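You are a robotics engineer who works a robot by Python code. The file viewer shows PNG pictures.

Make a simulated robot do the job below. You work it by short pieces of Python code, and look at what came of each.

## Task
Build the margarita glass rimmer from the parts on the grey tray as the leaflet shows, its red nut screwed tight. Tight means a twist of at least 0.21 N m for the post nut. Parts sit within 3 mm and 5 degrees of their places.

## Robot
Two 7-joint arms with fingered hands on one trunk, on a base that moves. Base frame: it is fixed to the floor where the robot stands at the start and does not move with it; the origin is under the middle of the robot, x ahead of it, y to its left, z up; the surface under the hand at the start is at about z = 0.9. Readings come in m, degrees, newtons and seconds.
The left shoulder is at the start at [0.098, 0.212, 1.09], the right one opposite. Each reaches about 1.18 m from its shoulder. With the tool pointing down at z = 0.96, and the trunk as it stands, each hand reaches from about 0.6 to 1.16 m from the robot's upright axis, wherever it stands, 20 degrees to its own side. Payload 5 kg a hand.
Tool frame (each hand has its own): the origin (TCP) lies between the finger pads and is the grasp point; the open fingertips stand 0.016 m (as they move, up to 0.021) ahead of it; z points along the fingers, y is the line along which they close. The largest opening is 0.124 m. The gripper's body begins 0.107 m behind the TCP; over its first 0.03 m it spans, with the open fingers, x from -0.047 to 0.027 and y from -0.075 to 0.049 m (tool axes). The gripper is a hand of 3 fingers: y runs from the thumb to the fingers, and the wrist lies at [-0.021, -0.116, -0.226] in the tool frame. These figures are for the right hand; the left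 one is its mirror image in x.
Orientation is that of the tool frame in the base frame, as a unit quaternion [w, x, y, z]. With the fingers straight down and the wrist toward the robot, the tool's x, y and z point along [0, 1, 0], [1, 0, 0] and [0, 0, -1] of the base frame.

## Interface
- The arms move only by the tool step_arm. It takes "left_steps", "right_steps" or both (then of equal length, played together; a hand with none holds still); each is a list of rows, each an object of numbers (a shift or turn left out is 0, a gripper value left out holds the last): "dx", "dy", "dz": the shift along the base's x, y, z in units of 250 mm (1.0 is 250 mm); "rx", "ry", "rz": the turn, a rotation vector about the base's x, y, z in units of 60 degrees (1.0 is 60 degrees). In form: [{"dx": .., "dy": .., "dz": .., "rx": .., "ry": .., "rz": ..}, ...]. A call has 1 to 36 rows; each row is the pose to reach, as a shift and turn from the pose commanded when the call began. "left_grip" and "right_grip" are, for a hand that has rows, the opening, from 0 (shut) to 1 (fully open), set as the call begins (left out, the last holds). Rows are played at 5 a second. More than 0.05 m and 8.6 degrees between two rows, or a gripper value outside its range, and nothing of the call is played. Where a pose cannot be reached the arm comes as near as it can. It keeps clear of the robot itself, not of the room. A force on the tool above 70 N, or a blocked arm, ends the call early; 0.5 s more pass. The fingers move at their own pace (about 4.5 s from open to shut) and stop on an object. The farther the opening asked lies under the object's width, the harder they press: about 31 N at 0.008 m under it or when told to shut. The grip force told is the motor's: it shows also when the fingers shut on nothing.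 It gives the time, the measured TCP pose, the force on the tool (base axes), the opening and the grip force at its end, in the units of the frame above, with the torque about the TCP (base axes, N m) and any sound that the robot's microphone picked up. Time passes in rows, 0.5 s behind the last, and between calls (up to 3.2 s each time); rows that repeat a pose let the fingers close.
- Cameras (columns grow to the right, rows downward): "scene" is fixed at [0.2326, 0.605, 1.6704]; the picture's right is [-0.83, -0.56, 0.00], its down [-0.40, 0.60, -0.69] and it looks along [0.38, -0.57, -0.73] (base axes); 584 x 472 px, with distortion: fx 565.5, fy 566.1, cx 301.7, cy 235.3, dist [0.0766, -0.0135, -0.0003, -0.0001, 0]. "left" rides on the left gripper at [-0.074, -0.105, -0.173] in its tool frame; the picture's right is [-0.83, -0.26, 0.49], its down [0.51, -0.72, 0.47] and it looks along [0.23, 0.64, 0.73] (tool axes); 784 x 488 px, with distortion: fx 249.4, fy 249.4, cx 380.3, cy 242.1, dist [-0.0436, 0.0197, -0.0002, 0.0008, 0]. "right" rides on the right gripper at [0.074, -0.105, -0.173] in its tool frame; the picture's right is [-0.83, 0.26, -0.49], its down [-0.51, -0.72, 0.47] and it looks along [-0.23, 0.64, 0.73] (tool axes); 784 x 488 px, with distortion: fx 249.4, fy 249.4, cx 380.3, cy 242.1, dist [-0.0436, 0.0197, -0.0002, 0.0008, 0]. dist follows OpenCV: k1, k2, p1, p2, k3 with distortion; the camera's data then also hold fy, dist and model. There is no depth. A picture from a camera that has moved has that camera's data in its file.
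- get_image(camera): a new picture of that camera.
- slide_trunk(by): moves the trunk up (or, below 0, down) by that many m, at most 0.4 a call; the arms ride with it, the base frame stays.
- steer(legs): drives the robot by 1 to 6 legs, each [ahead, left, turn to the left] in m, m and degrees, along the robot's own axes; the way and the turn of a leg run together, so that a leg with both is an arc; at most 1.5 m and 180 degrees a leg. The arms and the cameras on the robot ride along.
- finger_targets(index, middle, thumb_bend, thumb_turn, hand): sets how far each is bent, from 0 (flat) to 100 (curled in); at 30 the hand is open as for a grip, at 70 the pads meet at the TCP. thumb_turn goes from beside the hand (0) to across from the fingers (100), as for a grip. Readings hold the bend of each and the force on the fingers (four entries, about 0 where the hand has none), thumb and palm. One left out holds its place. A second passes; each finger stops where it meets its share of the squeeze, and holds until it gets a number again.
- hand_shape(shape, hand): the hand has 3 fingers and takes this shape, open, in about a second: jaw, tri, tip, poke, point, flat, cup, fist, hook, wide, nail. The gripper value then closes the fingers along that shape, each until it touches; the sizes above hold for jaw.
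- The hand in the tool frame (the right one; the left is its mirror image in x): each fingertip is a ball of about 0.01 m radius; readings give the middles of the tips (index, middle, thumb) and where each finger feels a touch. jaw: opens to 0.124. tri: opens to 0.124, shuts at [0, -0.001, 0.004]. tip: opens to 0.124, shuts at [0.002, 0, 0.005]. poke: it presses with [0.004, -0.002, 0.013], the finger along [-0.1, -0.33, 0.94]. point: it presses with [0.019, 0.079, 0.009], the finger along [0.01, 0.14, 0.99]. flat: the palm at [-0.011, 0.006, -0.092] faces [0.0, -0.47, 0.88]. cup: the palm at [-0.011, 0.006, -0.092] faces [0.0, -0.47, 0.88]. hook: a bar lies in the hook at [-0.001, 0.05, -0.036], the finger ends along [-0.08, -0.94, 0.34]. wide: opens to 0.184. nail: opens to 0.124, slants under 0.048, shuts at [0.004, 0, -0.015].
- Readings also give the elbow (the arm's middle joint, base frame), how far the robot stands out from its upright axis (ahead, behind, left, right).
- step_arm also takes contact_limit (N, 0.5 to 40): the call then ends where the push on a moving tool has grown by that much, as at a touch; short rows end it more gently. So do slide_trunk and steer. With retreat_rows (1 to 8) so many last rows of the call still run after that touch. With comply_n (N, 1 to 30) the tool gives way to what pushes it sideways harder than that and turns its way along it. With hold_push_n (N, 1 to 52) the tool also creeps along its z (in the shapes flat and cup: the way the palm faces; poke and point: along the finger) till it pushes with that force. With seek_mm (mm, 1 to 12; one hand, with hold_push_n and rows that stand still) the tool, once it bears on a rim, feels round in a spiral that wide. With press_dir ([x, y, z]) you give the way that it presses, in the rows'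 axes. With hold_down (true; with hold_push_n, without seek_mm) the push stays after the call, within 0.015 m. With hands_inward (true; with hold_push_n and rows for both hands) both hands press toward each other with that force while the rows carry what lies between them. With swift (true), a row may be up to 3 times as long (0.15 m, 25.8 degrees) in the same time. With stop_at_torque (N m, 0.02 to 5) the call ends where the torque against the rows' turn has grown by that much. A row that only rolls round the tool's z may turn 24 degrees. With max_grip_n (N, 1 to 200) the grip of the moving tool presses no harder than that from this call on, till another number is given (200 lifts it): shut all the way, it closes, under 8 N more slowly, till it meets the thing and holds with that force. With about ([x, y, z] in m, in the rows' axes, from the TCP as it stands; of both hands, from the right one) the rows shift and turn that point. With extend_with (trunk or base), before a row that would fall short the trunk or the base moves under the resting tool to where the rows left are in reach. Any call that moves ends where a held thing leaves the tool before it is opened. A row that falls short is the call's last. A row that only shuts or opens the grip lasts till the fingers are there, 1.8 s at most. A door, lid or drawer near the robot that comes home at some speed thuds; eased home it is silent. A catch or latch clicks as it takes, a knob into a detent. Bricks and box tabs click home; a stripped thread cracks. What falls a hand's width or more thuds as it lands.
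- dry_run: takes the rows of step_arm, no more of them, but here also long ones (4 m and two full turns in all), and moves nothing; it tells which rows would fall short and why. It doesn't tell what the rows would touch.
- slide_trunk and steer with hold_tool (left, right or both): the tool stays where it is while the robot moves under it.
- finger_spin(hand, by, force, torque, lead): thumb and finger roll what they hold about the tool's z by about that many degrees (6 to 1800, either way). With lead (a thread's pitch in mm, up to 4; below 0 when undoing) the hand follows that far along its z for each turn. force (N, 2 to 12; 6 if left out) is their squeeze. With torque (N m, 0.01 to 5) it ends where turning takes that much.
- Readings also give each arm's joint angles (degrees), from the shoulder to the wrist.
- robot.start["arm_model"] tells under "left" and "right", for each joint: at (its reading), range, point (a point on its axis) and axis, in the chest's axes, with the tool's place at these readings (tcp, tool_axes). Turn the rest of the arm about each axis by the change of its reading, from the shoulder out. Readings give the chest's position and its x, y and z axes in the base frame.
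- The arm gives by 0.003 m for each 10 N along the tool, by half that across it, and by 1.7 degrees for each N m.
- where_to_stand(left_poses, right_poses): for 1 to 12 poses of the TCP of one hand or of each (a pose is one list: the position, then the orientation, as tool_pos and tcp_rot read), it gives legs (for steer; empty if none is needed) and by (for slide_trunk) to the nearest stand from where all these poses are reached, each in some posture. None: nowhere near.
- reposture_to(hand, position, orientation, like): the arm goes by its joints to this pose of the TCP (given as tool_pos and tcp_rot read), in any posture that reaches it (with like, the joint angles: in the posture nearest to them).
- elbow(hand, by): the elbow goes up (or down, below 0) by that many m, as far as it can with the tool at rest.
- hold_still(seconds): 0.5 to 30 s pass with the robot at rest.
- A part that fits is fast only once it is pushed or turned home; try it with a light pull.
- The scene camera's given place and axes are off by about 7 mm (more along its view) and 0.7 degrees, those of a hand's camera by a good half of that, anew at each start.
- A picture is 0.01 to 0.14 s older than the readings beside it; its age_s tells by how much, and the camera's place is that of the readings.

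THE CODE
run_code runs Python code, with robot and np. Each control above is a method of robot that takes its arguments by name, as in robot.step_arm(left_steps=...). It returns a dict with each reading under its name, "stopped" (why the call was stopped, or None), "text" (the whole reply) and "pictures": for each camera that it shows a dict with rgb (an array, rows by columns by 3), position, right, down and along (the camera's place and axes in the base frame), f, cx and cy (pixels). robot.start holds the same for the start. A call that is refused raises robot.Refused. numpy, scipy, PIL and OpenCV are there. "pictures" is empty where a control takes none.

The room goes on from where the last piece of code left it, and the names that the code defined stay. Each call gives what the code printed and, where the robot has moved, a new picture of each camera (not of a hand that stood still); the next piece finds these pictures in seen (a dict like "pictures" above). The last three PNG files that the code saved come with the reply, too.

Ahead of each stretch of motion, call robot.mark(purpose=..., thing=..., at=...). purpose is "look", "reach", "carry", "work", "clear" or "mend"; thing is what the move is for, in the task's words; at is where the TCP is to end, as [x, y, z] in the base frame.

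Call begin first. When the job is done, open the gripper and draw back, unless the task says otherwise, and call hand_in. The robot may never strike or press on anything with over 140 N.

Request:
begin()

```text
The code runs in /workdir/runs/start0.
t: 0.0
left_tool_pos: [0.6978, 0.4673, 1.154]
left_tcp_rot: [0.001, 0.707, 0.707, 0.0]
left_wrist_force: [-0.2, 0.0, 1.4]
left_ft_torque: [-0.01, -0.01, -0.01]
left_finger_gap: 0.1234
left_grasp_force: 0.0
left_shape: jaw
left_bend: [30.0, 30.0, 30.0, 97.0]
left_finger forces: [0.1, 0.1, 0.0, 0.1, 0.0, 0.0]
left_fingertips: [[-0.0086, 0.0706, 0.0035], [0.0157, 0.0708, 0.0053], [-0.0005, -0.0723, 0.0013]]
left_joint angles: [101.5, 54.5, -12.2, 103.3, 62.1, -115.2, 19.8]
left_elbow: [0.3694, 0.5963, 1.0027]
right_tool_pos: [0.7601, -0.0856, 1.1391]
right_tcp_rot: [0.0, 0.707, 0.707, 0.0]
right_wrist_force: [0.1, -0.3, 0.0]
right_ft_torque: [-0.02, 0.04, 0.0]
right_finger_gap: 0.1236
right_grasp_force: 0.2
right_shape: jaw
right_bend: [30.0, 30.0, 30.0, 97.0]
right_finger forces: [0.0, 0.0, 0.1, 0.0, 0.1, 0.1]
right_fingertips: [[0.009, 0.0715, 0.0037], [-0.0159, 0.072, 0.0057], [-0.0002, -0.0712, 0.0019]]
right_joint angles: [119.7, 28.2, -45.2, 104.5, 55.4, -115.2, 53.1]
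right_elbow: [0.5325, -0.4158, 1.0678]
trunk travel left (down, up): [-0.279, 0.285]
robot x, y, heading: [0.0006, -0.0048, 0.0]
stands out: [0.856, 0.297, 0.689, 0.508]
chest position: [0.0823, 0.0001, 1.1021]
chest axes: [[0.8092, 0.0, -0.5875], [0.0, 1.0, 0.0], [0.5875, 0.0, 0.8092]]
at 0 s; pictures: scene, right, left
```

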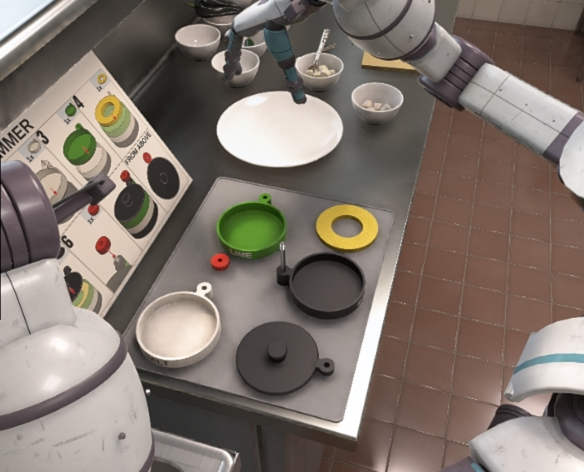

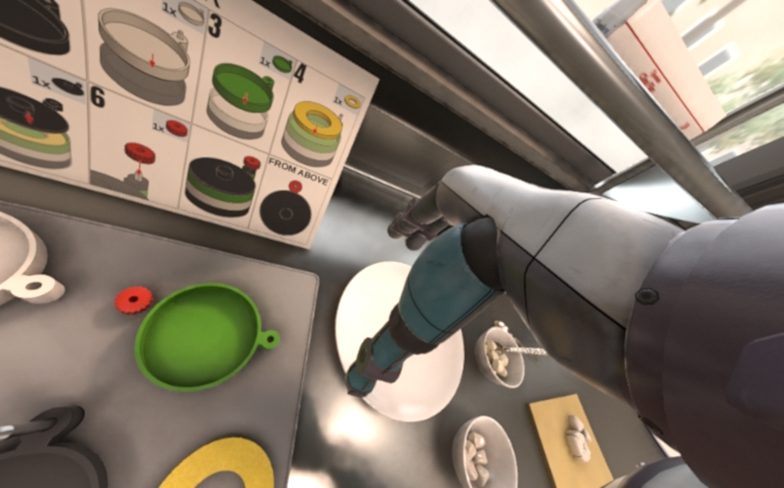

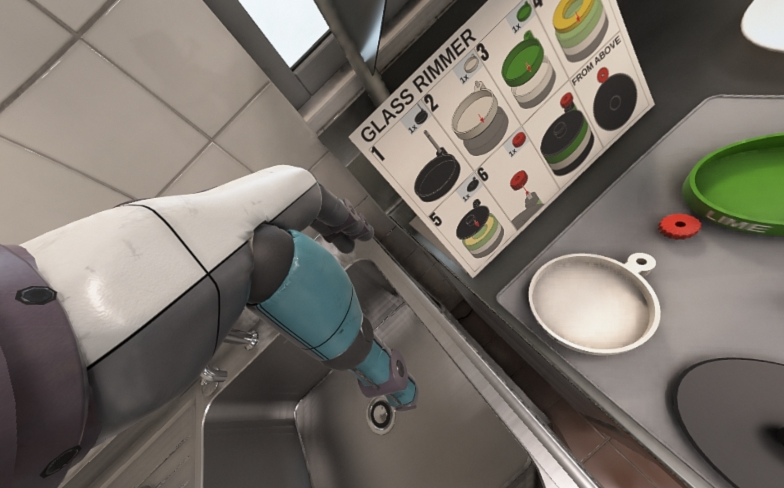

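```python
import cv2, os
from PIL import Image
S=robot.start
print(S.keys())
for k,p in S['pictures'].items():
    print(k,{a:(b if a!='rgb' else b.shape) for a,b in p.items()})
print(S['arm_model'])
def crop(img,box,s,name):
    x0,y0,x1,y1=box
    c=cv2.resize(np.ascontiguousarray(img[y0:y1,x0:x1]),None,fx=s,fy=s,interpolation=cv2.INTER_CUBIC)
    Image.fromarray(c).save(name)
P0=S['pictures']
crop(P0['left']['rgb'],(340,0,680,290),4,'a.png')
crop(P0['right']['rgb'],(0,0,390,260),3.5,'b.png')
crop(P0['scene']['rgb'],(110,160,410,430),4,'c.png')
print(os.getcwd())
```

```text
dict_keys(['stopped', 'text', 't', 'left_tool_pos', 'left_tcp_rot', 'left_wrist_force', 'left_ft_torque', 'left_finger_gap', 'left_grasp_force', 'left_shape', 'left_bend', 'left_finger forces', 'left_fingertips', 'left_joint angles', 'left_elbow', 'right_tool_pos', 'right_tcp_rot', 'right_wrist_force', 'right_ft_torque', 'right_finger_gap', 'right_grasp_force', 'right_shape', 'right_bend', 'right_finger forces', 'right_fingertips', 'right_joint angles', 'right_elbow', 'trunk travel left (down, up)', 'robot x, y, heading', 'stands out', 'chest position', 'chest axes', 'pictures', 'arm_model'])
scene {'position': array([0.2326, 0.605 , 1.6704]), 'right': array([-0.831 , -0.5563,  0.    ]), 'down': array([-0.4042,  0.6038, -0.687 ]), 'along': array([ 0.3822, -0.5709, -0.7267]), 'f': 565.5, 'cx': 301.7, 'cy': 235.3, 'fy': 566.1, 'dist': array([ 0.0766, -0.0135, -0.0003, -0.0001,  0.    ]), 'model': 'radial', 'age_s': 0.114, 'rgb': (472, 584, 3)}
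right {'position': array([ 0.655 , -0.0119,  1.312 ]), 'right': array([ 0.2639, -0.8297,  0.4919]), 'down': array([-0.7203, -0.5087, -0.4717]), 'along': array([ 0.6416, -0.2298, -0.7319]), 'f': 249.4, 'cx': 380.3, 'cy': 242.1, 'fy': 249.4, 'dist': array([-0.0436,  0.0197, -0.0002,  0.0008,  0.    ]), 'model': 'radial', 'age_s': 0.037, 'rgb': (488, 784, 3)}
left {'position': array([0.5937, 0.394 , 1.3263]), 'right': array([-0.261 , -0.8304, -0.4921]), 'down': array([-0.7204,  0.507 , -0.4734]), 'along': array([ 0.6427,  0.231 , -0.7305]), 'f': 249.4, 'cx': 380.3, 'cy': 242.1, 'fy': 249.4, 'dist': array([-0.0436,  0.0197, -0.0002,  0.0008,  0.    ]), 'model': 'radial', 'age_s': 0.055, 'rgb': (488, 784, 3)}
{'left': {'at': [101.52, 54.5, -12.18, 103.31, 62.09, -115.16, 19.8], 'range': [[-66.0, 170.0], [-23.0, 147.0], [-147.0, 147.0], [2.0, 144.0], [-164.0, 164.0], [-115.0, 115.0], [-172.0, 172.0]], 'point': [[0.02, 0.1279, 0.0], [0.02, 0.2117, 0.0], [0.1016, 0.3286, 0.0166], [0.2912, 0.5968, 0.0911], [0.2886, 0.5809, 0.236], [0.2414, 0.4889, 0.5179], [0.294, 0.4889, 0.5018]], 'axis': [[0.0, -1.0, 0.0], [-0.1998, 0.0, 0.9798], [-0.5689, -0.8142, -0.116], [0.8219, -0.5676, -0.0477], [0.1573, 0.3066, -0.9388], [-0.0991, -0.9409, -0.3239], [-0.9562, 0.0, 0.2927]], 'slides': [False, False, False, False, False, False, False], 'tcp': [0.4676, 0.4675, 0.4035], 'tool_axes': [[0.0, 1.0, 0.0], [0.8092, 0.0, 0.5875], [0.5875, 0.0, -0.8092]]}, 'right': {'at': [119.74, 28.24, -45.2, 104.48, 55.43, -115.17, 53.08], 'range': [[-66.0, 170.0], [-23.0, 147.0], [-147.0, 147.0], [2.0, 144.0], [-164.0, 164.0], [-115.0, 115.0], [-172.0, 172.0]], 'point': [[0.02, -0.128, 0.0], [0.02, -0.2117, 0.0], [0.1298, -0.2796, 0.0627], [0.3838, -0.4157, 0.237], [0.375, -0.3242, 0.3503], [0.3007, -0.1069, 0.5438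], [0.3533, -0.1069, 0.5277]], 'axis': [[0.0, -1.0, 0.0], [0.4961, 0.0, -0.8683], [0.7649, -0.4732, 0.437], [-0.6415, -0.6207, 0.4507], [-0.2474, 0.7236, 0.6443], [0.2339, -0.6007, 0.7645], [0.9562, -0.0001, -0.2927]], 'slides': [False, False, False, False, False, False, False], 'tcp': [0.5269, -0.0856, 0.4293], 'tool_axes': [[0.0001, 1.0, 0.0], [0.8092, -0.0001, 0.5875], [0.5875, -0.0001, -0.8092]]}}
/workdir/runs/start0
at 0 s; pictures: a.png, b.png, c.png
```

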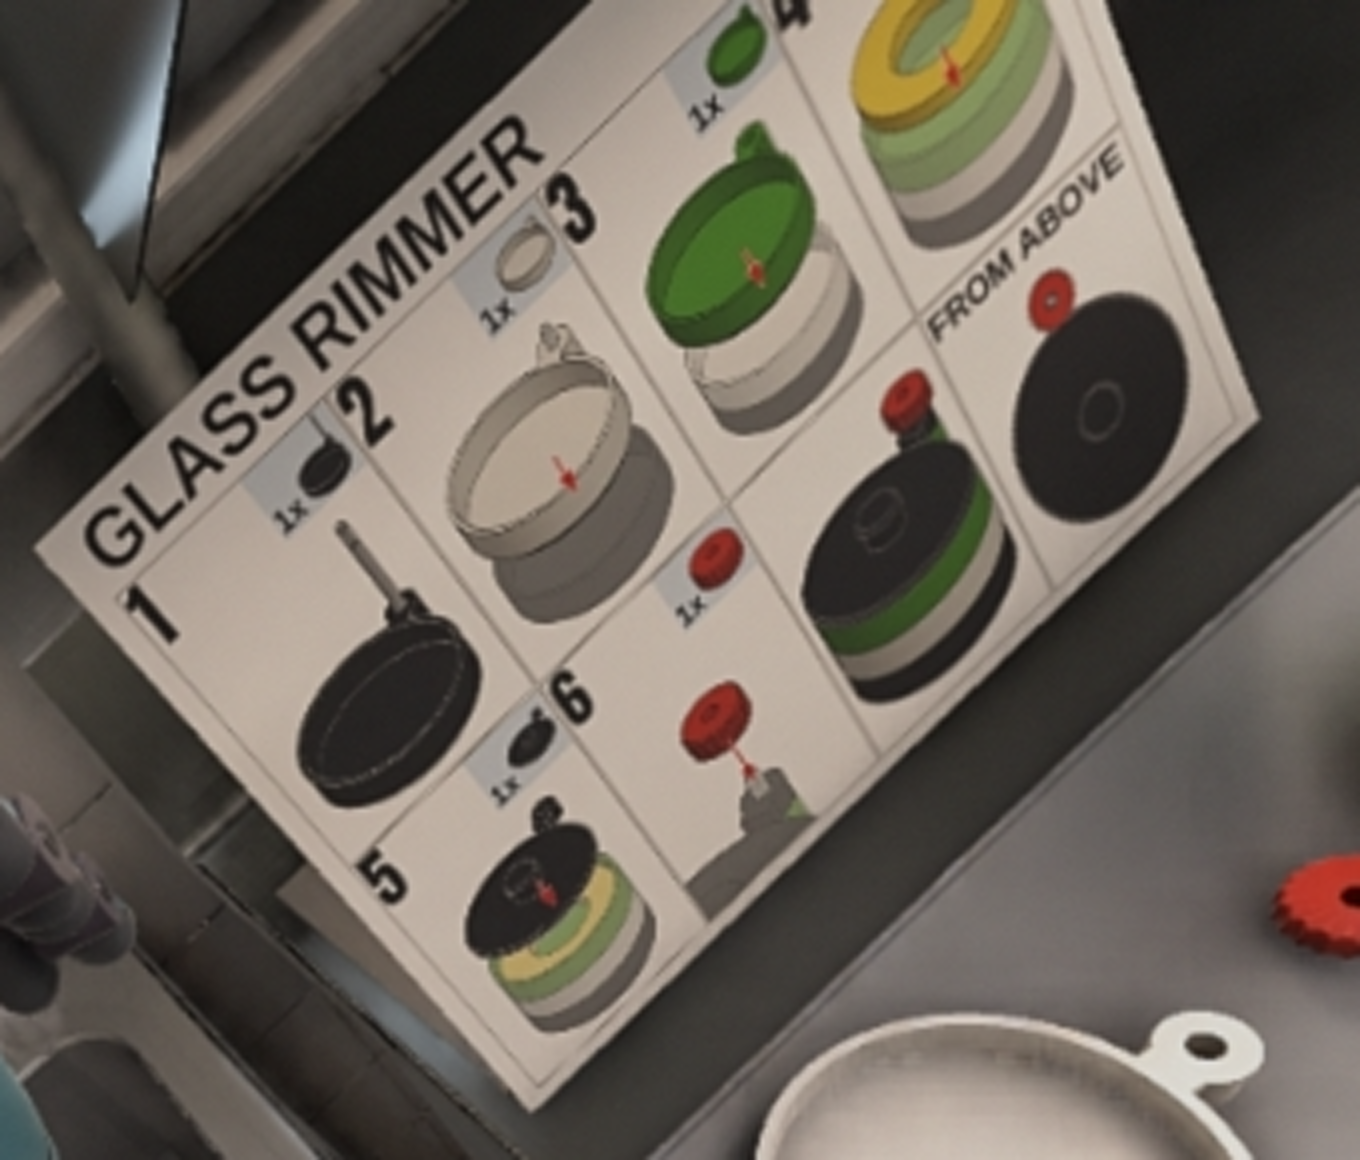

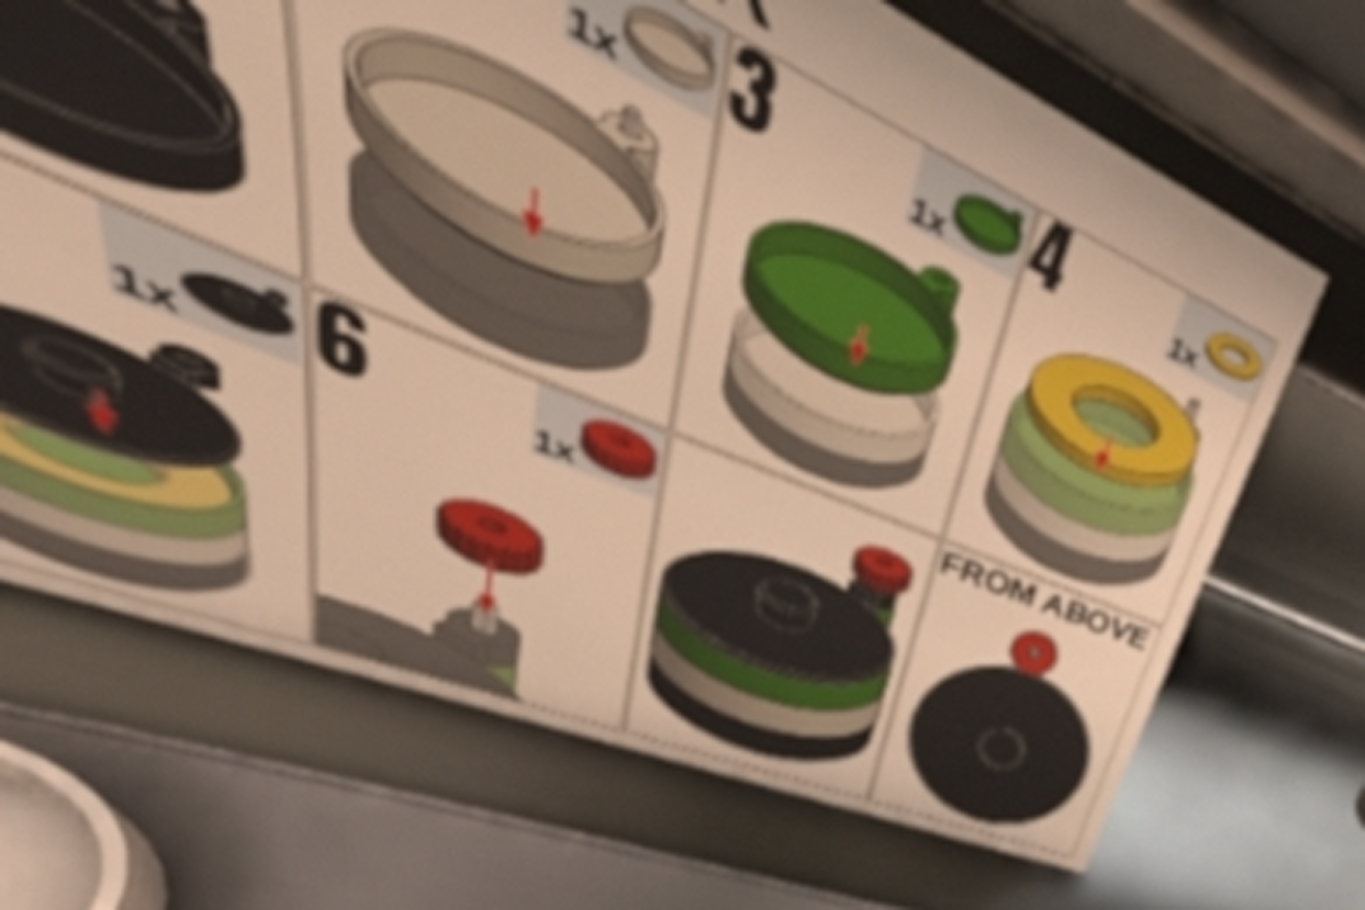

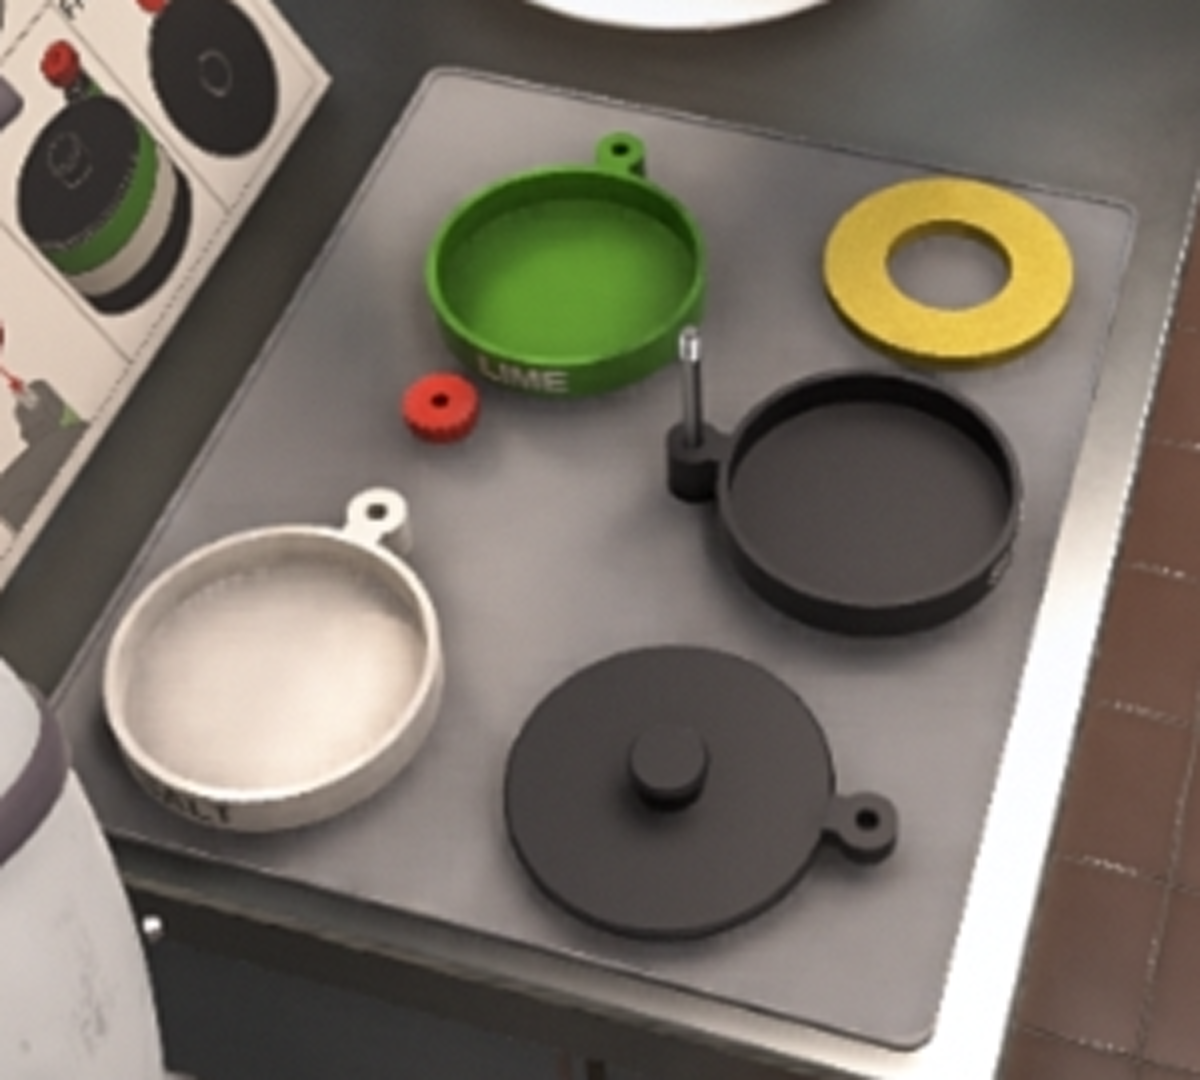

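```python
from scipy.spatial.transform import Rotation as Rot
from scipy.optimize import least_squares
np.set_printoptions(precision=4,suppress=True,linewidth=160)
def camR(p):
    R=np.stack([p['right'],p['down'],p['along']],1)
    u,s,vt=np.linalg.svd(R); return u@vt
def K(p): return np.array([[p['f'],0,p['cx']],[0,p['fy'],p['cy']],[0,0,1.]])
def proj(p,X):
    X=np.atleast_2d(X).astype(float)
    Xc=(X-p['position'])@camR(p)
    x=Xc[:,0]/Xc[:,2]; y=Xc[:,1]/Xc[:,2]
    k1,k2,p1,p2,k3=p['dist']; r2=x*x+y*y
    d=1+k1*r2+k2*r2**2+k3*r2**3
    xd=x*d+2*p1*x*y+p2*(r2+2*x*x); yd=y*d+p1*(r2+2*y*y)+2*p2*x*y
    return np.stack([p['f']*xd+p['cx'],p['fy']*yd+p['cy']],1)
def ray(p,uv):
    uv=np.atleast_2d(uv).astype(float)
    n=cv2.undistortPointsIter(uv.reshape(-1,1,2),K(p),np.array(p['dist'],float),None,None,(3,100,1e-10)).reshape(-1,2)
    d=np.c_[n,np.ones(len(n))]@camR(p).T
    return d/np.linalg.norm(d,axis=1,keepdims=True)
def onz(p,uv,z):
    d=ray(p,uv); t=(z-p['position'][2])/d[:,2]
    return p['position']+d*t[:,None]
def tri(obs):
    A=np.zeros((3,3));b=np.zeros(3)
    for p,uv in obs:
        d=ray(p,uv)[0];M=np.eye(3)-np.outer(d,d);A+=M;b+=M@p['position']
    X=np.linalg.solve(A,b)
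    return X,[np.round(proj(p,X)[0]-uv,1) for p,uv in obs]
def avg(cam,n=6):
    ps=[robot.get_image(camera=cam)['pictures'][cam] for i in range(n)]
    p=dict(ps[-1]); p['rgb']=np.clip(np.mean([q['rgb'].astype(float) for q in ps],0)+.5,0,255).astype(np.uint8)
    return p
A0={c:avg(c) for c in ['scene','left','right']}
def cropg(img,box,s,name,pts=None,step=10,gamma=1.0,lines=None):
    x0,y0,x1,y1=box
    im=img[y0:y1,x0:x1]
    if gamma!=1: im=(255*(im/255.)**gamma).astype(np.uint8)
    c=cv2.resize(np.ascontiguousarray(im),None,fx=s,fy=s,interpolation=cv2.INTER_CUBIC)
    if step:
        for x in range((x0//step+1)*step,x1,step):
            X=int((x-x0+.5)*s); cv2.line(c,(X,0),(X,8),(255,255,0),1); cv2.putText(c,str(x),(X-12,20),0,.38,(255,255,0),1)
        for y in range((y0//step+1)*step,y1,step):
            Y=int((y-y0+.5)*s); cv2.line(c,(0,Y),(8,Y),(255,255,0),1); cv2.putText(c,str(y),(10,Y+4),0,.38,(255,255,0),1)
    if pts is not None:
        for u,v in np.atleast_2d(pts):
            if abs(u)<5000 and abs(v)<5000:
                cv2.circle(c,(int(round((u-x0+.5)*s-.5)),int(round((v-y0+.5)*s-.5))),1,(0,255,255),-1)
    Image.fromarray(c).save(name)
cropg(A0['scene']['rgb'],(190,180,390,330),7,'a.png')
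cropg(A0['left']['rgb'],(500,90,784,488),3,'b.png',step=20)
cropg(A0['right']['rgb'],(0,190,340,488),4,'c.png',step=20)
for c in A0: print(A0[c]['position'],A0[c]['along'])
```

```text
[0.2326 0.605  1.6704] [ 0.3822 -0.5709 -0.7267]
[0.5937 0.394  1.3263] [ 0.6427  0.231  -0.7305]
[ 0.655  -0.0119  1.312 ] [ 0.6416 -0.2298 -0.7319]
at 0 s; pictures: a.png, b.png, c.png
```

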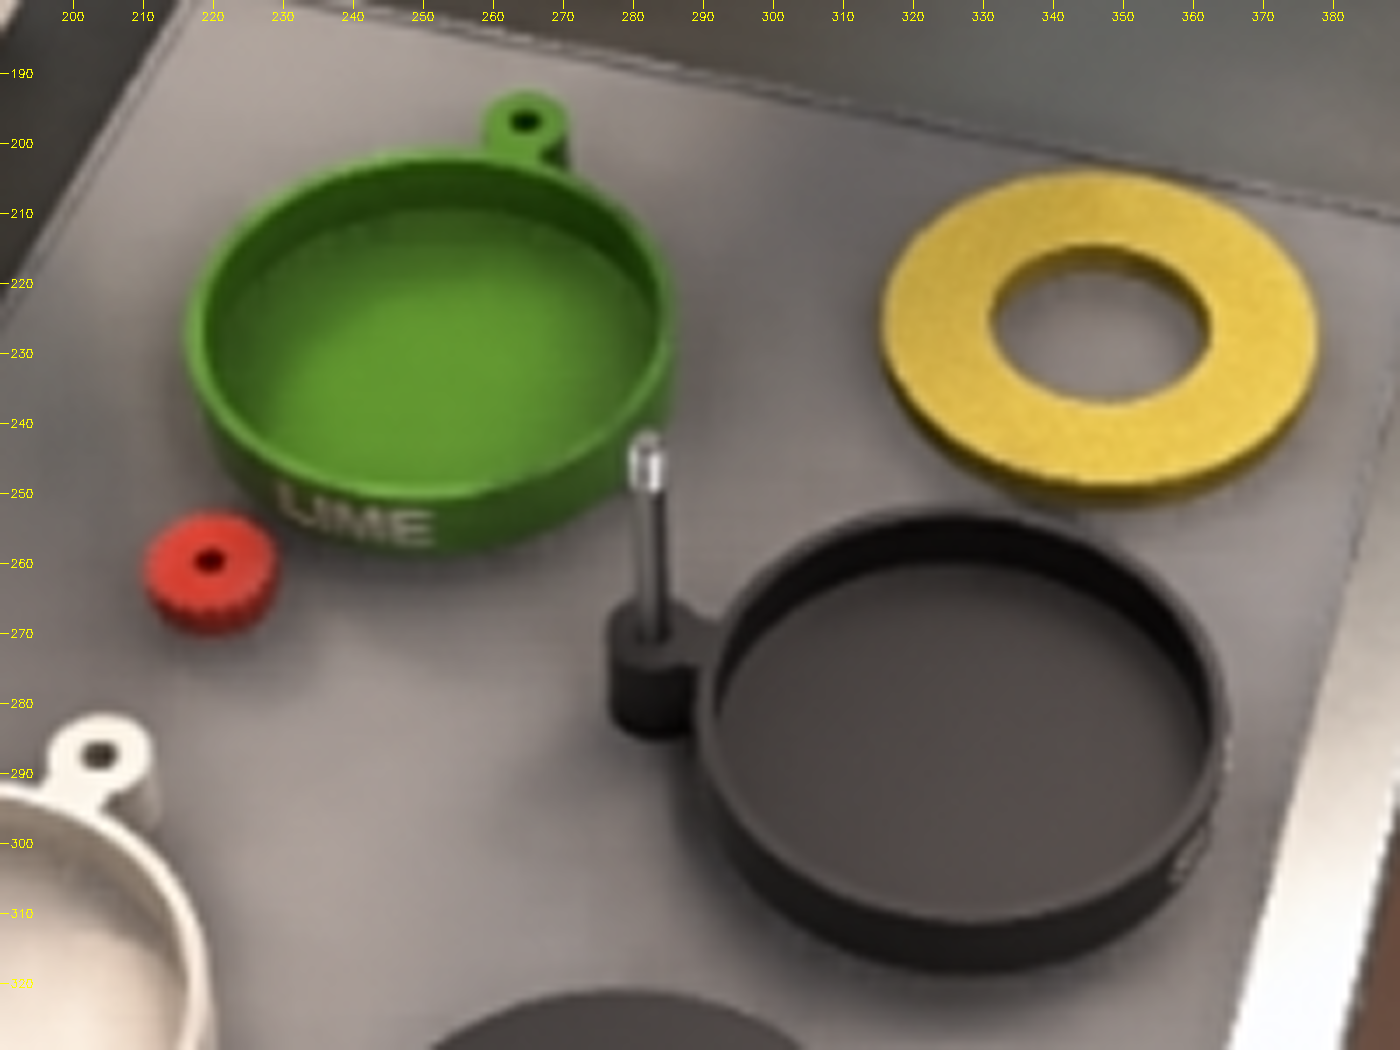

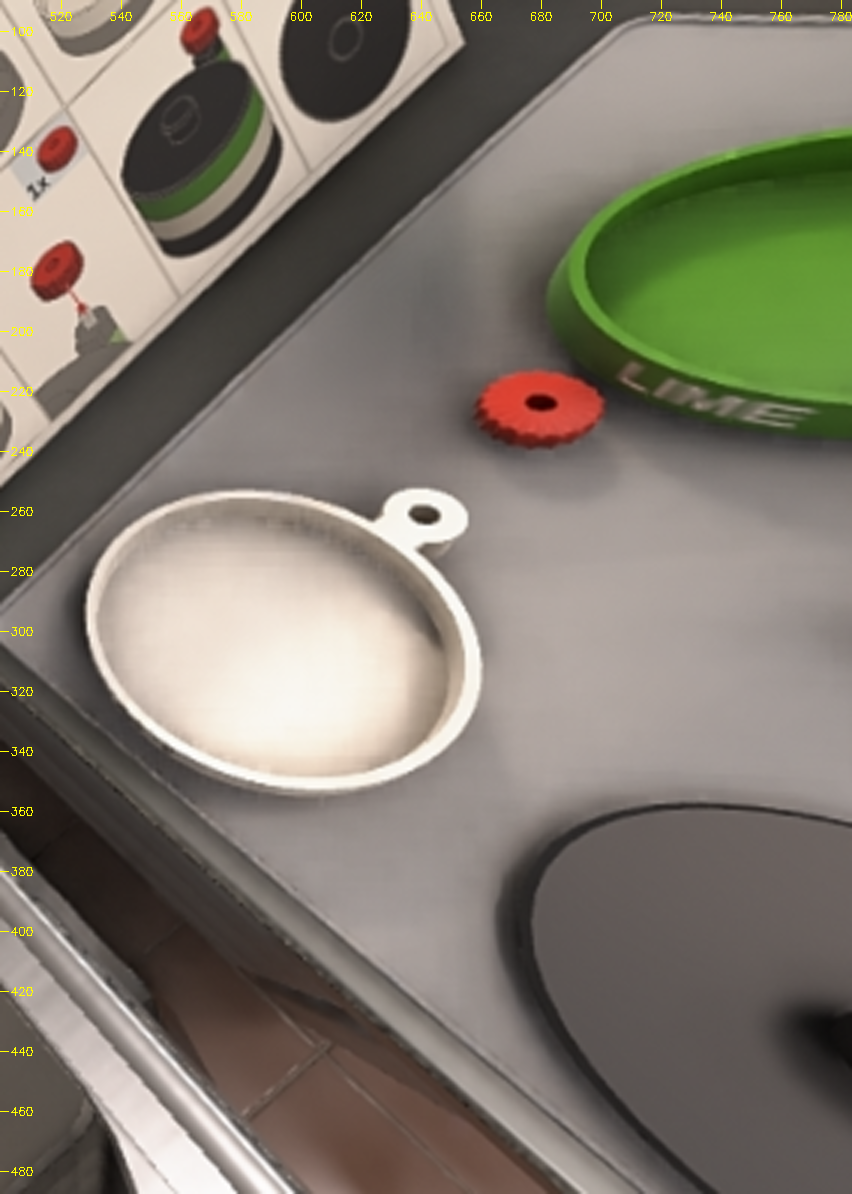

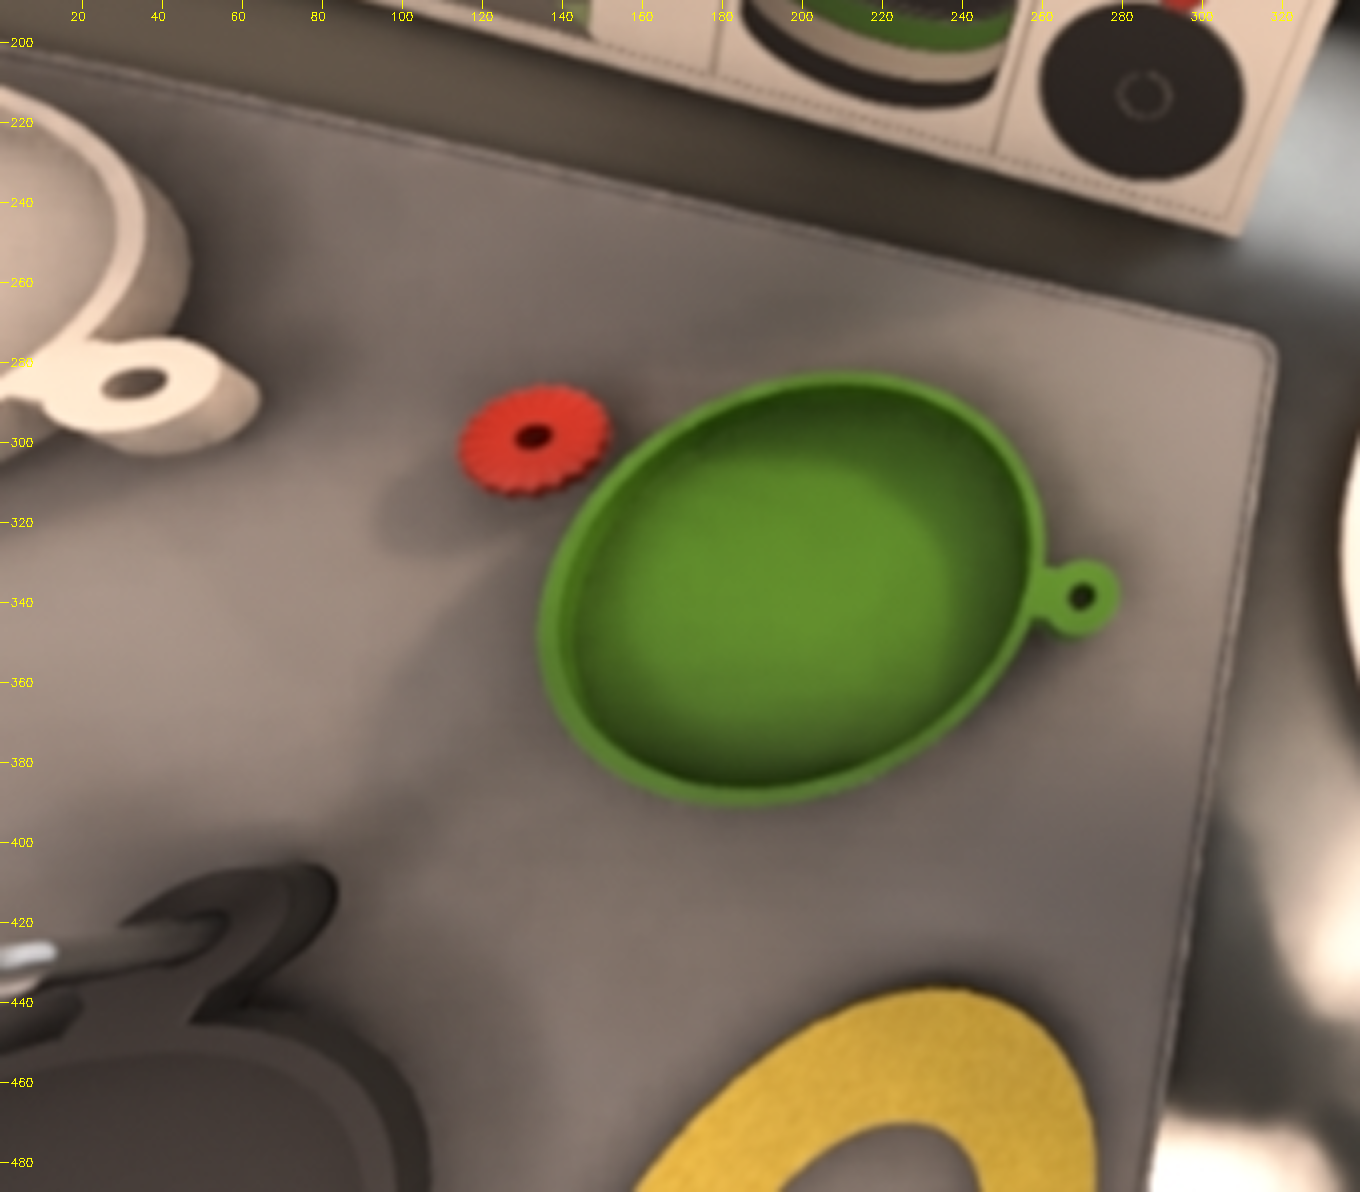

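```python
sc,le,ri=A0['scene'],A0['left'],A0['right']
def px(X,Y,x0,y0,s): return np.array([x0+(X+.5)/s-.5,y0+(Y+.5)/s-.5])
fs=lambda X,Y:px(X,Y,190,180,7); fl=lambda X,Y:px(X,Y,500,90,3); fr=lambda X,Y:px(X,Y,0,190,4)
print('nut',tri([(sc,fs(210,560)),(le,fl(541,402)),(ri,fr(534,436))]))
print('white hole',tri([(sc,fs(99,755)),(le,fl(424,514)),(ri,fr(134,383))]))
print('green hole',tri([(sc,fs(525,121)),(ri,fr(1082,597))]))
print('post foot',tri([(sc,fs(654,632)),(ri,fr(185,937))]))
print('leaflet corner',tri([(sc,px(331,79,110,160,4)),(le,fl(465,43)),(ri,fr(1238,237))]))
for z in [.92,.925,.93]:
    print(z,onz(sc,[fs(186,325),fs(676,325),fs(697,715),fs(1228,715),fs(882,330),fs(1318,330),fs(990,325),fs(1212,325)],z))
cropg(A0['scene']['rgb'],(125,270,345,405),6,'a.png')
```

```text
nut (array([0.7158, 0.1363, 0.9144]), [array([ 2.5, -1.1]), array([-5.2,  0.3]), array([-0.9, -0.4])])
white hole (array([0.6913, 0.2062, 0.926 ]), [array([ 2.3, -0.9]), array([-4.4, -0.2]), array([-1.4,  0. ])])
green hole (array([ 0.7404, -0.0301,  0.9214]), [array([1.8, 0.3]), array([ 0. , -2.7])])
post foot (array([0.6042, 0.1036, 0.9248]), [array([1.3, 0. ]), array([ 1.1, -3.1])])
leaflet corner (array([ 0.9111, -0.013 ,  0.9002]), [array([ 2.8, -1.5]), array([-4. ,  2.5]), array([-0.3, -1.3])])
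0.92 [[ 0.7721  0.0839  0.92  ]
 [ 0.6644  0.0118  0.92  ]
 [ 0.5848  0.1171  0.92  ]
 [ 0.4782  0.0456  0.92  ]
 [ 0.6181 -0.017   0.92  ]
 [ 0.5223 -0.0811  0.92  ]
 [ 0.5953 -0.0345  0.92  ]
 [ 0.5465 -0.0671  0.92  ]]
0.925 [[ 0.7685  0.0874  0.925 ]
 [ 0.6616  0.0157  0.925 ]
 [ 0.5825  0.1204  0.925 ]
 [ 0.4765  0.0493  0.925 ]
 [ 0.6155 -0.0129  0.925 ]
 [ 0.5204 -0.0765  0.925 ]
 [ 0.5929 -0.0302  0.925 ]
 [ 0.5444 -0.0627  0.925 ]]
0.93 [[ 0.7649  0.0909  0.93  ]
 [ 0.6587  0.0197  0.93  ]
 [ 0.5801  0.1236  0.93  ]
 [ 0.4749  0.0531  0.93  ]
 [ 0.6129 -0.0087  0.93  ]
 [ 0.5185 -0.0719  0.93  ]
 [ 0.5905 -0.026   0.93  ]
 [ 0.5423 -0.0582  0.93  ]]
at 0 s; pictures: a.png
```

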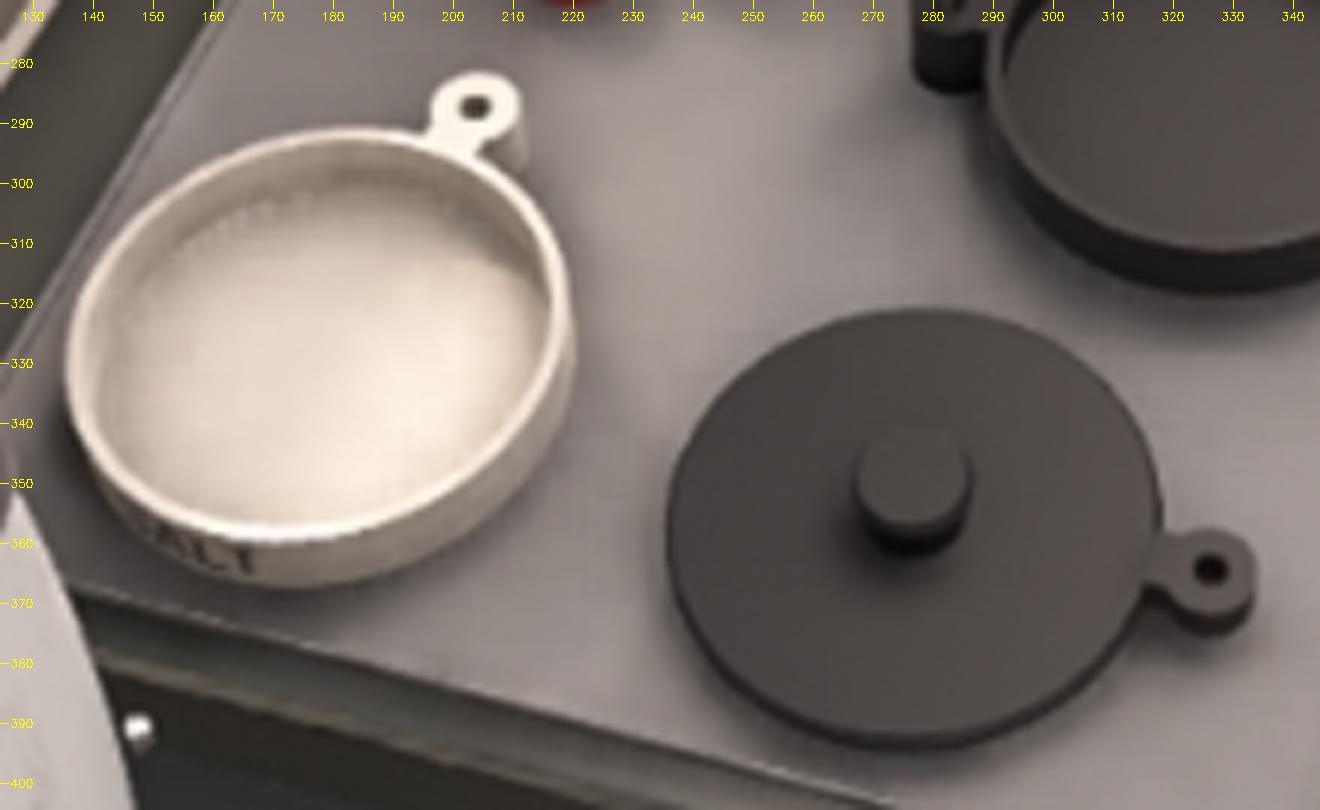

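```python
from scipy.ndimage import map_coordinates, gaussian_filter
# ---- model: dict of named parameters
M=dict(z0=0.902,H=0.024,R=0.064,Ri=0.060,L=0.079,rl=0.012,rh=0.0043,fl=0.003,
       wx=0.70,wy=0.284,wa=np.radians(-97),gx=0.716,gy=0.047,ga=np.radians(-72),
       bx=0.53,by=0.083,ba=np.radians(16),lx=0.535,ly=0.24,la=np.radians(-155),
       yx=0.574,yy=-0.055,yR=0.058,yr=0.03,yH=0.009,nx=0.7158,ny=0.1363,nH=0.012,nR=0.0165,nr=0.003,
       lT=0.005,lL=0.010,kR=0.015,kH=0.022,lR=0.064)
for c in ['scene','left','right']:
    for i in range(6): M[f'{c}{i}']=0.
def cam(p,name,M):
    q=dict(p); R=camR(p)
    e=np.array([M[f'{name}{i}'] for i in range(6)])
    q['position']=np.array(p['position'])+R@e[:3]
    R2=R@Rot.from_rotvec(e[3:]).as_matrix()
    q['right'],q['down'],q['along']=R2.T
    return q
f6=lambda X,Y:px(X,Y,125,270,6)
print(onz(sc,[f6(66,360),f6(570,305),f6(475,107)],0.926))
print(onz(sc,[f6(666,535),f6(1162,520),f6(1211,569)],0.91),onz(sc,[f6(912,478)],0.925))
def circ(c,r,th): return np.c_[c[0]+r*np.cos(th),c[1]+r*np.sin(th),np.full(len(th),c[2])]
def lug(M,k): return np.array([M[k+'x']+M['L']*np.cos(M[k+'a']),M[k+'y']+M['L']*np.sin(M[k+'a'])])
def feats(M):
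    F={}
    for k in 'wgb':
        zt=M['z0']+M['H']
        F[k+'_out']=([M[k+'x'],M[k+'y'],zt],M['R']); F[k+'_in']=([M[k+'x'],M[k+'y'],zt],M['Ri'])
        F[k+'_bot']=([M[k+'x'],M[k+'y'],M['z0']],M['R']); F[k+'_floor']=([M[k+'x'],M[k+'y'],M['z0']+M['fl']],M['Ri'])
        F[k+'_lug']=([*lug(M,k),zt],M['rl']); F[k+'_hole']=([*lug(M,k),zt],M['rh']); F[k+'_lugbot']=([*lug(M,k),M['z0']],M['rl'])
    F['y_out']=([M['yx'],M['yy'],M['z0']+M['yH']],M['yR']);F['y_in']=([M['yx'],M['yy'],M['z0']+M['yH']],M['yr'])
    F['y_bot']=([M['yx'],M['yy'],M['z0']],M['yR']);F['y_inbot']=([M['yx'],M['yy'],M['z0']],M['yr'])
    F['n_out']=([M['nx'],M['ny'],M['z0']+M['nH']],M['nR']);F['n_hole']=([M['nx'],M['ny'],M['z0']+M['nH']],M['nr']);F['n_bot']=([M['nx'],M['ny'],M['z0']],M['nR'])
    F['l_out']=([M['lx'],M['ly'],M['z0']+M['lT']],M['lR']);F['l_bot']=([M['lx'],M['ly'],M['z0']],M['lR'])
    F['l_lug']=([*lug(M,'l'),M['z0']+M['lL']],M['rl']);F['l_hole']=([*lug(M,'l'),M['z0']+M['lL']],M['rh']);F['l_lugbot']=([*lug(M,'l'),M['z0']],M['rl'])
    F['l_knob']=([M['lx'],M['ly'],M['z0']+M['kH']],M['kR']);F['l_knobbot']=([M['lx'],M['ly'],M['z0']+M['lT']],M['kR'])
    return F
def overlay(p,name,M,box,s,fn,F=None,gamma=1.0,step=20):
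    q=cam(p,name,M); F=F or feats(M); pts=[]
    for k,(c,r) in F.items():
        X=circ(c,r,np.linspace(0,2*np.pi,int(12+r*900),endpoint=False))
        ok=((X-q['position'])@q['along'])/np.linalg.norm(X-q['position'],axis=1)>0.4
        if ok.any(): pts.append(proj(q,X[ok]))
    cropg(p['rgb'],box,s,fn,np.vstack(pts),gamma=gamma,step=step)
# coarse point fit
pobs=[('scene',sc,'n_hole',fs(210,560)),('left',le,'n_hole',fl(541,402)),('right',ri,'n_hole',fr(534,436)),
('scene',sc,'w_hole',fs(99,755)),('left',le,'w_hole',fl(424,514)),('right',ri,'w_hole',fr(134,383)),
('scene',sc,'g_hole',fs(525,121)),('right',ri,'g_hole',fr(1082,597)),('scene',sc,'b_hole',fs(654,632)),('right',ri,'b_hole',fr(185,937)),
('scene',sc,'l_hole',f6(1211,569)),('scene',sc,'l_knob',f6(912,476))]
eobs=[('scene',sc,'w_out',[f6(66,360),f6(570,305),f6(350,126),f6(280,543)]),('left',le,'w_out',[fl(86,610),fl(245,490),fl(482,670),fl(320,792)]),
('scene',sc,'g_out',[fs(186,325),fs(676,325),fs(440,146),fs(420,500)]),('right',ri,'g_out',[fr(538,630),fr(840,371),fr(1046,540),fr(745,806)]),
('scene',sc,'b_out',[fs(697,715),fs(1228,715),fs(955,505),fs(970,922)]),('scene',sc,'b_bot',[fs(970,974)]),('scene',sc,'w_bot',[f6(300,588)]),
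('scene',sc,'y_out',[fs(882,330),fs(1318,330),fs(1100,170),fs(1110,487)]),('scene',sc,'y_bot',[fs(1110,507)]),('right',ri,'y_out',[fr(940,987),fr(1097,1170),fr(635,1188)]),
('scene',sc,'l_out',[f6(666,535),f6(1162,520),f6(920,308),f6(905,736)]),('scene',sc,'l_bot',[f6(905,751)])]
def circ_res(q,c,r,uv):
    uv=np.atleast_2d(uv); X=onz(q,uv,c[2]); th=np.arctan2(X[:,1]-c[1],X[:,0]-c[0])
    a=proj(q,circ(c,r,th)); b=proj(q,circ(c,r,th+1e-3)); t=b-a; t/=np.linalg.norm(t,axis=1,keepdims=True)
    return (uv-a)[:,0]*t[:,1]-(uv-a)[:,1]*t[:,0]
PRI={}
for c,(a,b) in dict(scene=(.005,.008),left=(.0025,.0045),right=(.0025,.0045)).items():
    for i in range(6): PRI[f'{c}{i}']=(0,a if i<3 else b)
def fit(M,free,pobs,eobs,sp=0.5,se=0.7,pri=PRI,featf=None):
    featf=featf or feats
    def res(x):
        m=dict(M); m.update(zip(free,x)); F=featf(m); out=[]; cc={}
        def gc(n,p):
            if id(p) not in cc: cc[id(p)]=cam(p,n,m)
            return cc[id(p)]
        for n,p,k,uv in pobs: out.append((proj(gc(n,p),F[k][0])[0]-uv)/sp)
        for n,p,k,uv in eobs: out.append(circ_res(gc(n,p),*F[k],uv)/se/np.sqrt(max(1,len(uv)/12)))
        out.append([(m[k]-pri[k][0])/pri[k][1] if k in pri else (m[k]-M[k])/(0.3 if k.endswith('a') else 0.02) for k in free])
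        return np.concatenate(out)
    r=least_squares(res,[M[k] for k in free],x_scale=0.001,loss='soft_l1')
    m=dict(M); m.update(zip(free,r.x)); sd=np.sqrt(np.diag(np.linalg.inv(r.jac.T@r.jac)))
    return m,dict(zip(free,sd)),r
free=[k for k in M if k not in ('Ri','rl','rh','fl','yr','nR','nr','kR')]
M,sd,r=fit(M,free,pobs,eobs)
print(r.cost,{k:(round(M[k],4),round(sd[k],4)) for k in free})
overlay(sc,'scene',M,(125,185,390,405),5,'a.png',gamma=.7)
overlay(le,'left',M,(500,90,784,488),3,'b.png',gamma=.7)
overlay(ri,'right',M,(0,190,340,488),4,'c.png',gamma=.7)
```

```text
[[0.7265 0.3311 0.926 ]
 [0.6291 0.2462 0.926 ]
 [0.6932 0.2097 0.926 ]]
[[0.5722 0.2794 0.91  ]
 [0.4694 0.2056 0.91  ]
 [0.4515 0.2105 0.91  ]] [[0.5239 0.2385 0.925 ]]
8.152471261900988 {'z0': (np.float64(0.9066), np.float64(0.0048)), 'H': (np.float64(0.0229), np.float64(0.0018)), 'R': (np.float64(0.0646), np.float64(0.0006)), 'L': (np.float64(0.0784), np.float64(0.0008)), 'wx': (np.float64(0.6766), np.float64(0.0027)), 'wy': (np.float64(0.2829), np.float64(0.0024)), 'wa': (np.float64(-1.4026), np.float64(0.0095)), 'gx': (np.float64(0.7115), np.float64(0.0028)), 'gy': (np.float64(0.0447), np.float64(0.0027)), 'ga': (np.float64(-1.2653), np.float64(0.0104)), 'bx': (np.float64(0.5267), np.float64(0.0025)), 'by': (np.float64(0.0786), np.float64(0.0029)), 'ba': (np.float64(0.3083), np.float64(0.0193)), 'lx': (np.float64(0.5204), np.float64(0.0026)), 'ly': (np.float64(0.2355), np.float64(0.0027)), 'la': (np.float64(-2.8267), np.float64(0.0706)), 'yx': (np.float64(0.5708), np.float64(0.0026)), 'yy': (np.float64(-0.0652), np.float64(0.0033)), 'yR': (np.float64(0.0588), np.float64(0.0007)), 'yH': (np.float64(0.006), np.float64(0.0028)), 'nx': (np.float64(0.7139), np.float64(0.0028)), 'ny': (np.float64(0.1359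), np.float64(0.0024)), 'nH': (np.float64(0.0111), np.float64(0.002)), 'lT': (np.float64(0.0062), np.float64(0.0029)), 'lL': (np.float64(0.0129), np.float64(0.0098)), 'kH': (np.float64(0.0225), np.float64(0.0027)), 'lR': (np.float64(0.0632), np.float64(0.0009)), 'scene0': (np.float64(-0.0011), np.float64(0.0044)), 'scene1': (np.float64(-0.0017), np.float64(0.0042)), 'scene2': (np.float64(-0.004), np.float64(0.0055)), 'scene3': (np.float64(0.0013), np.float64(0.004)), 'scene4': (np.float64(0.0074), np.float64(0.0046)), 'scene5': (np.float64(0.0038), np.float64(0.005)), 'left0': (np.float64(0.0016), np.float64(0.0026)), 'left1': (np.float64(-0.0005), np.float64(0.0021)), 'left2': (np.float64(0.003), np.float64(0.0032)), 'left3': (np.float64(-0.0001), np.float64(0.0042)), 'left4': (np.float64(-0.0008), np.float64(0.0042)), 'left5': (np.float64(-0.0004), np.float64(0.004)), 'right0': (np.float64(-0.0005), np.float64(0.0023)), 'right1': (np.float64(-0.0004), np.float64(0.0022)), 'right2': (np.float64(-0.0016), np.float64(0.0028)), 'right3': (np.float64(0.0014), np.float64(0.0044)), 'right4': (np.float64(-0.0024), np.float64(0.0049)), 'right5': (np.float64(-0.0017), np.float64(0.0042))}
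at 0 s; pictures: a.png, b.png, c.png
```

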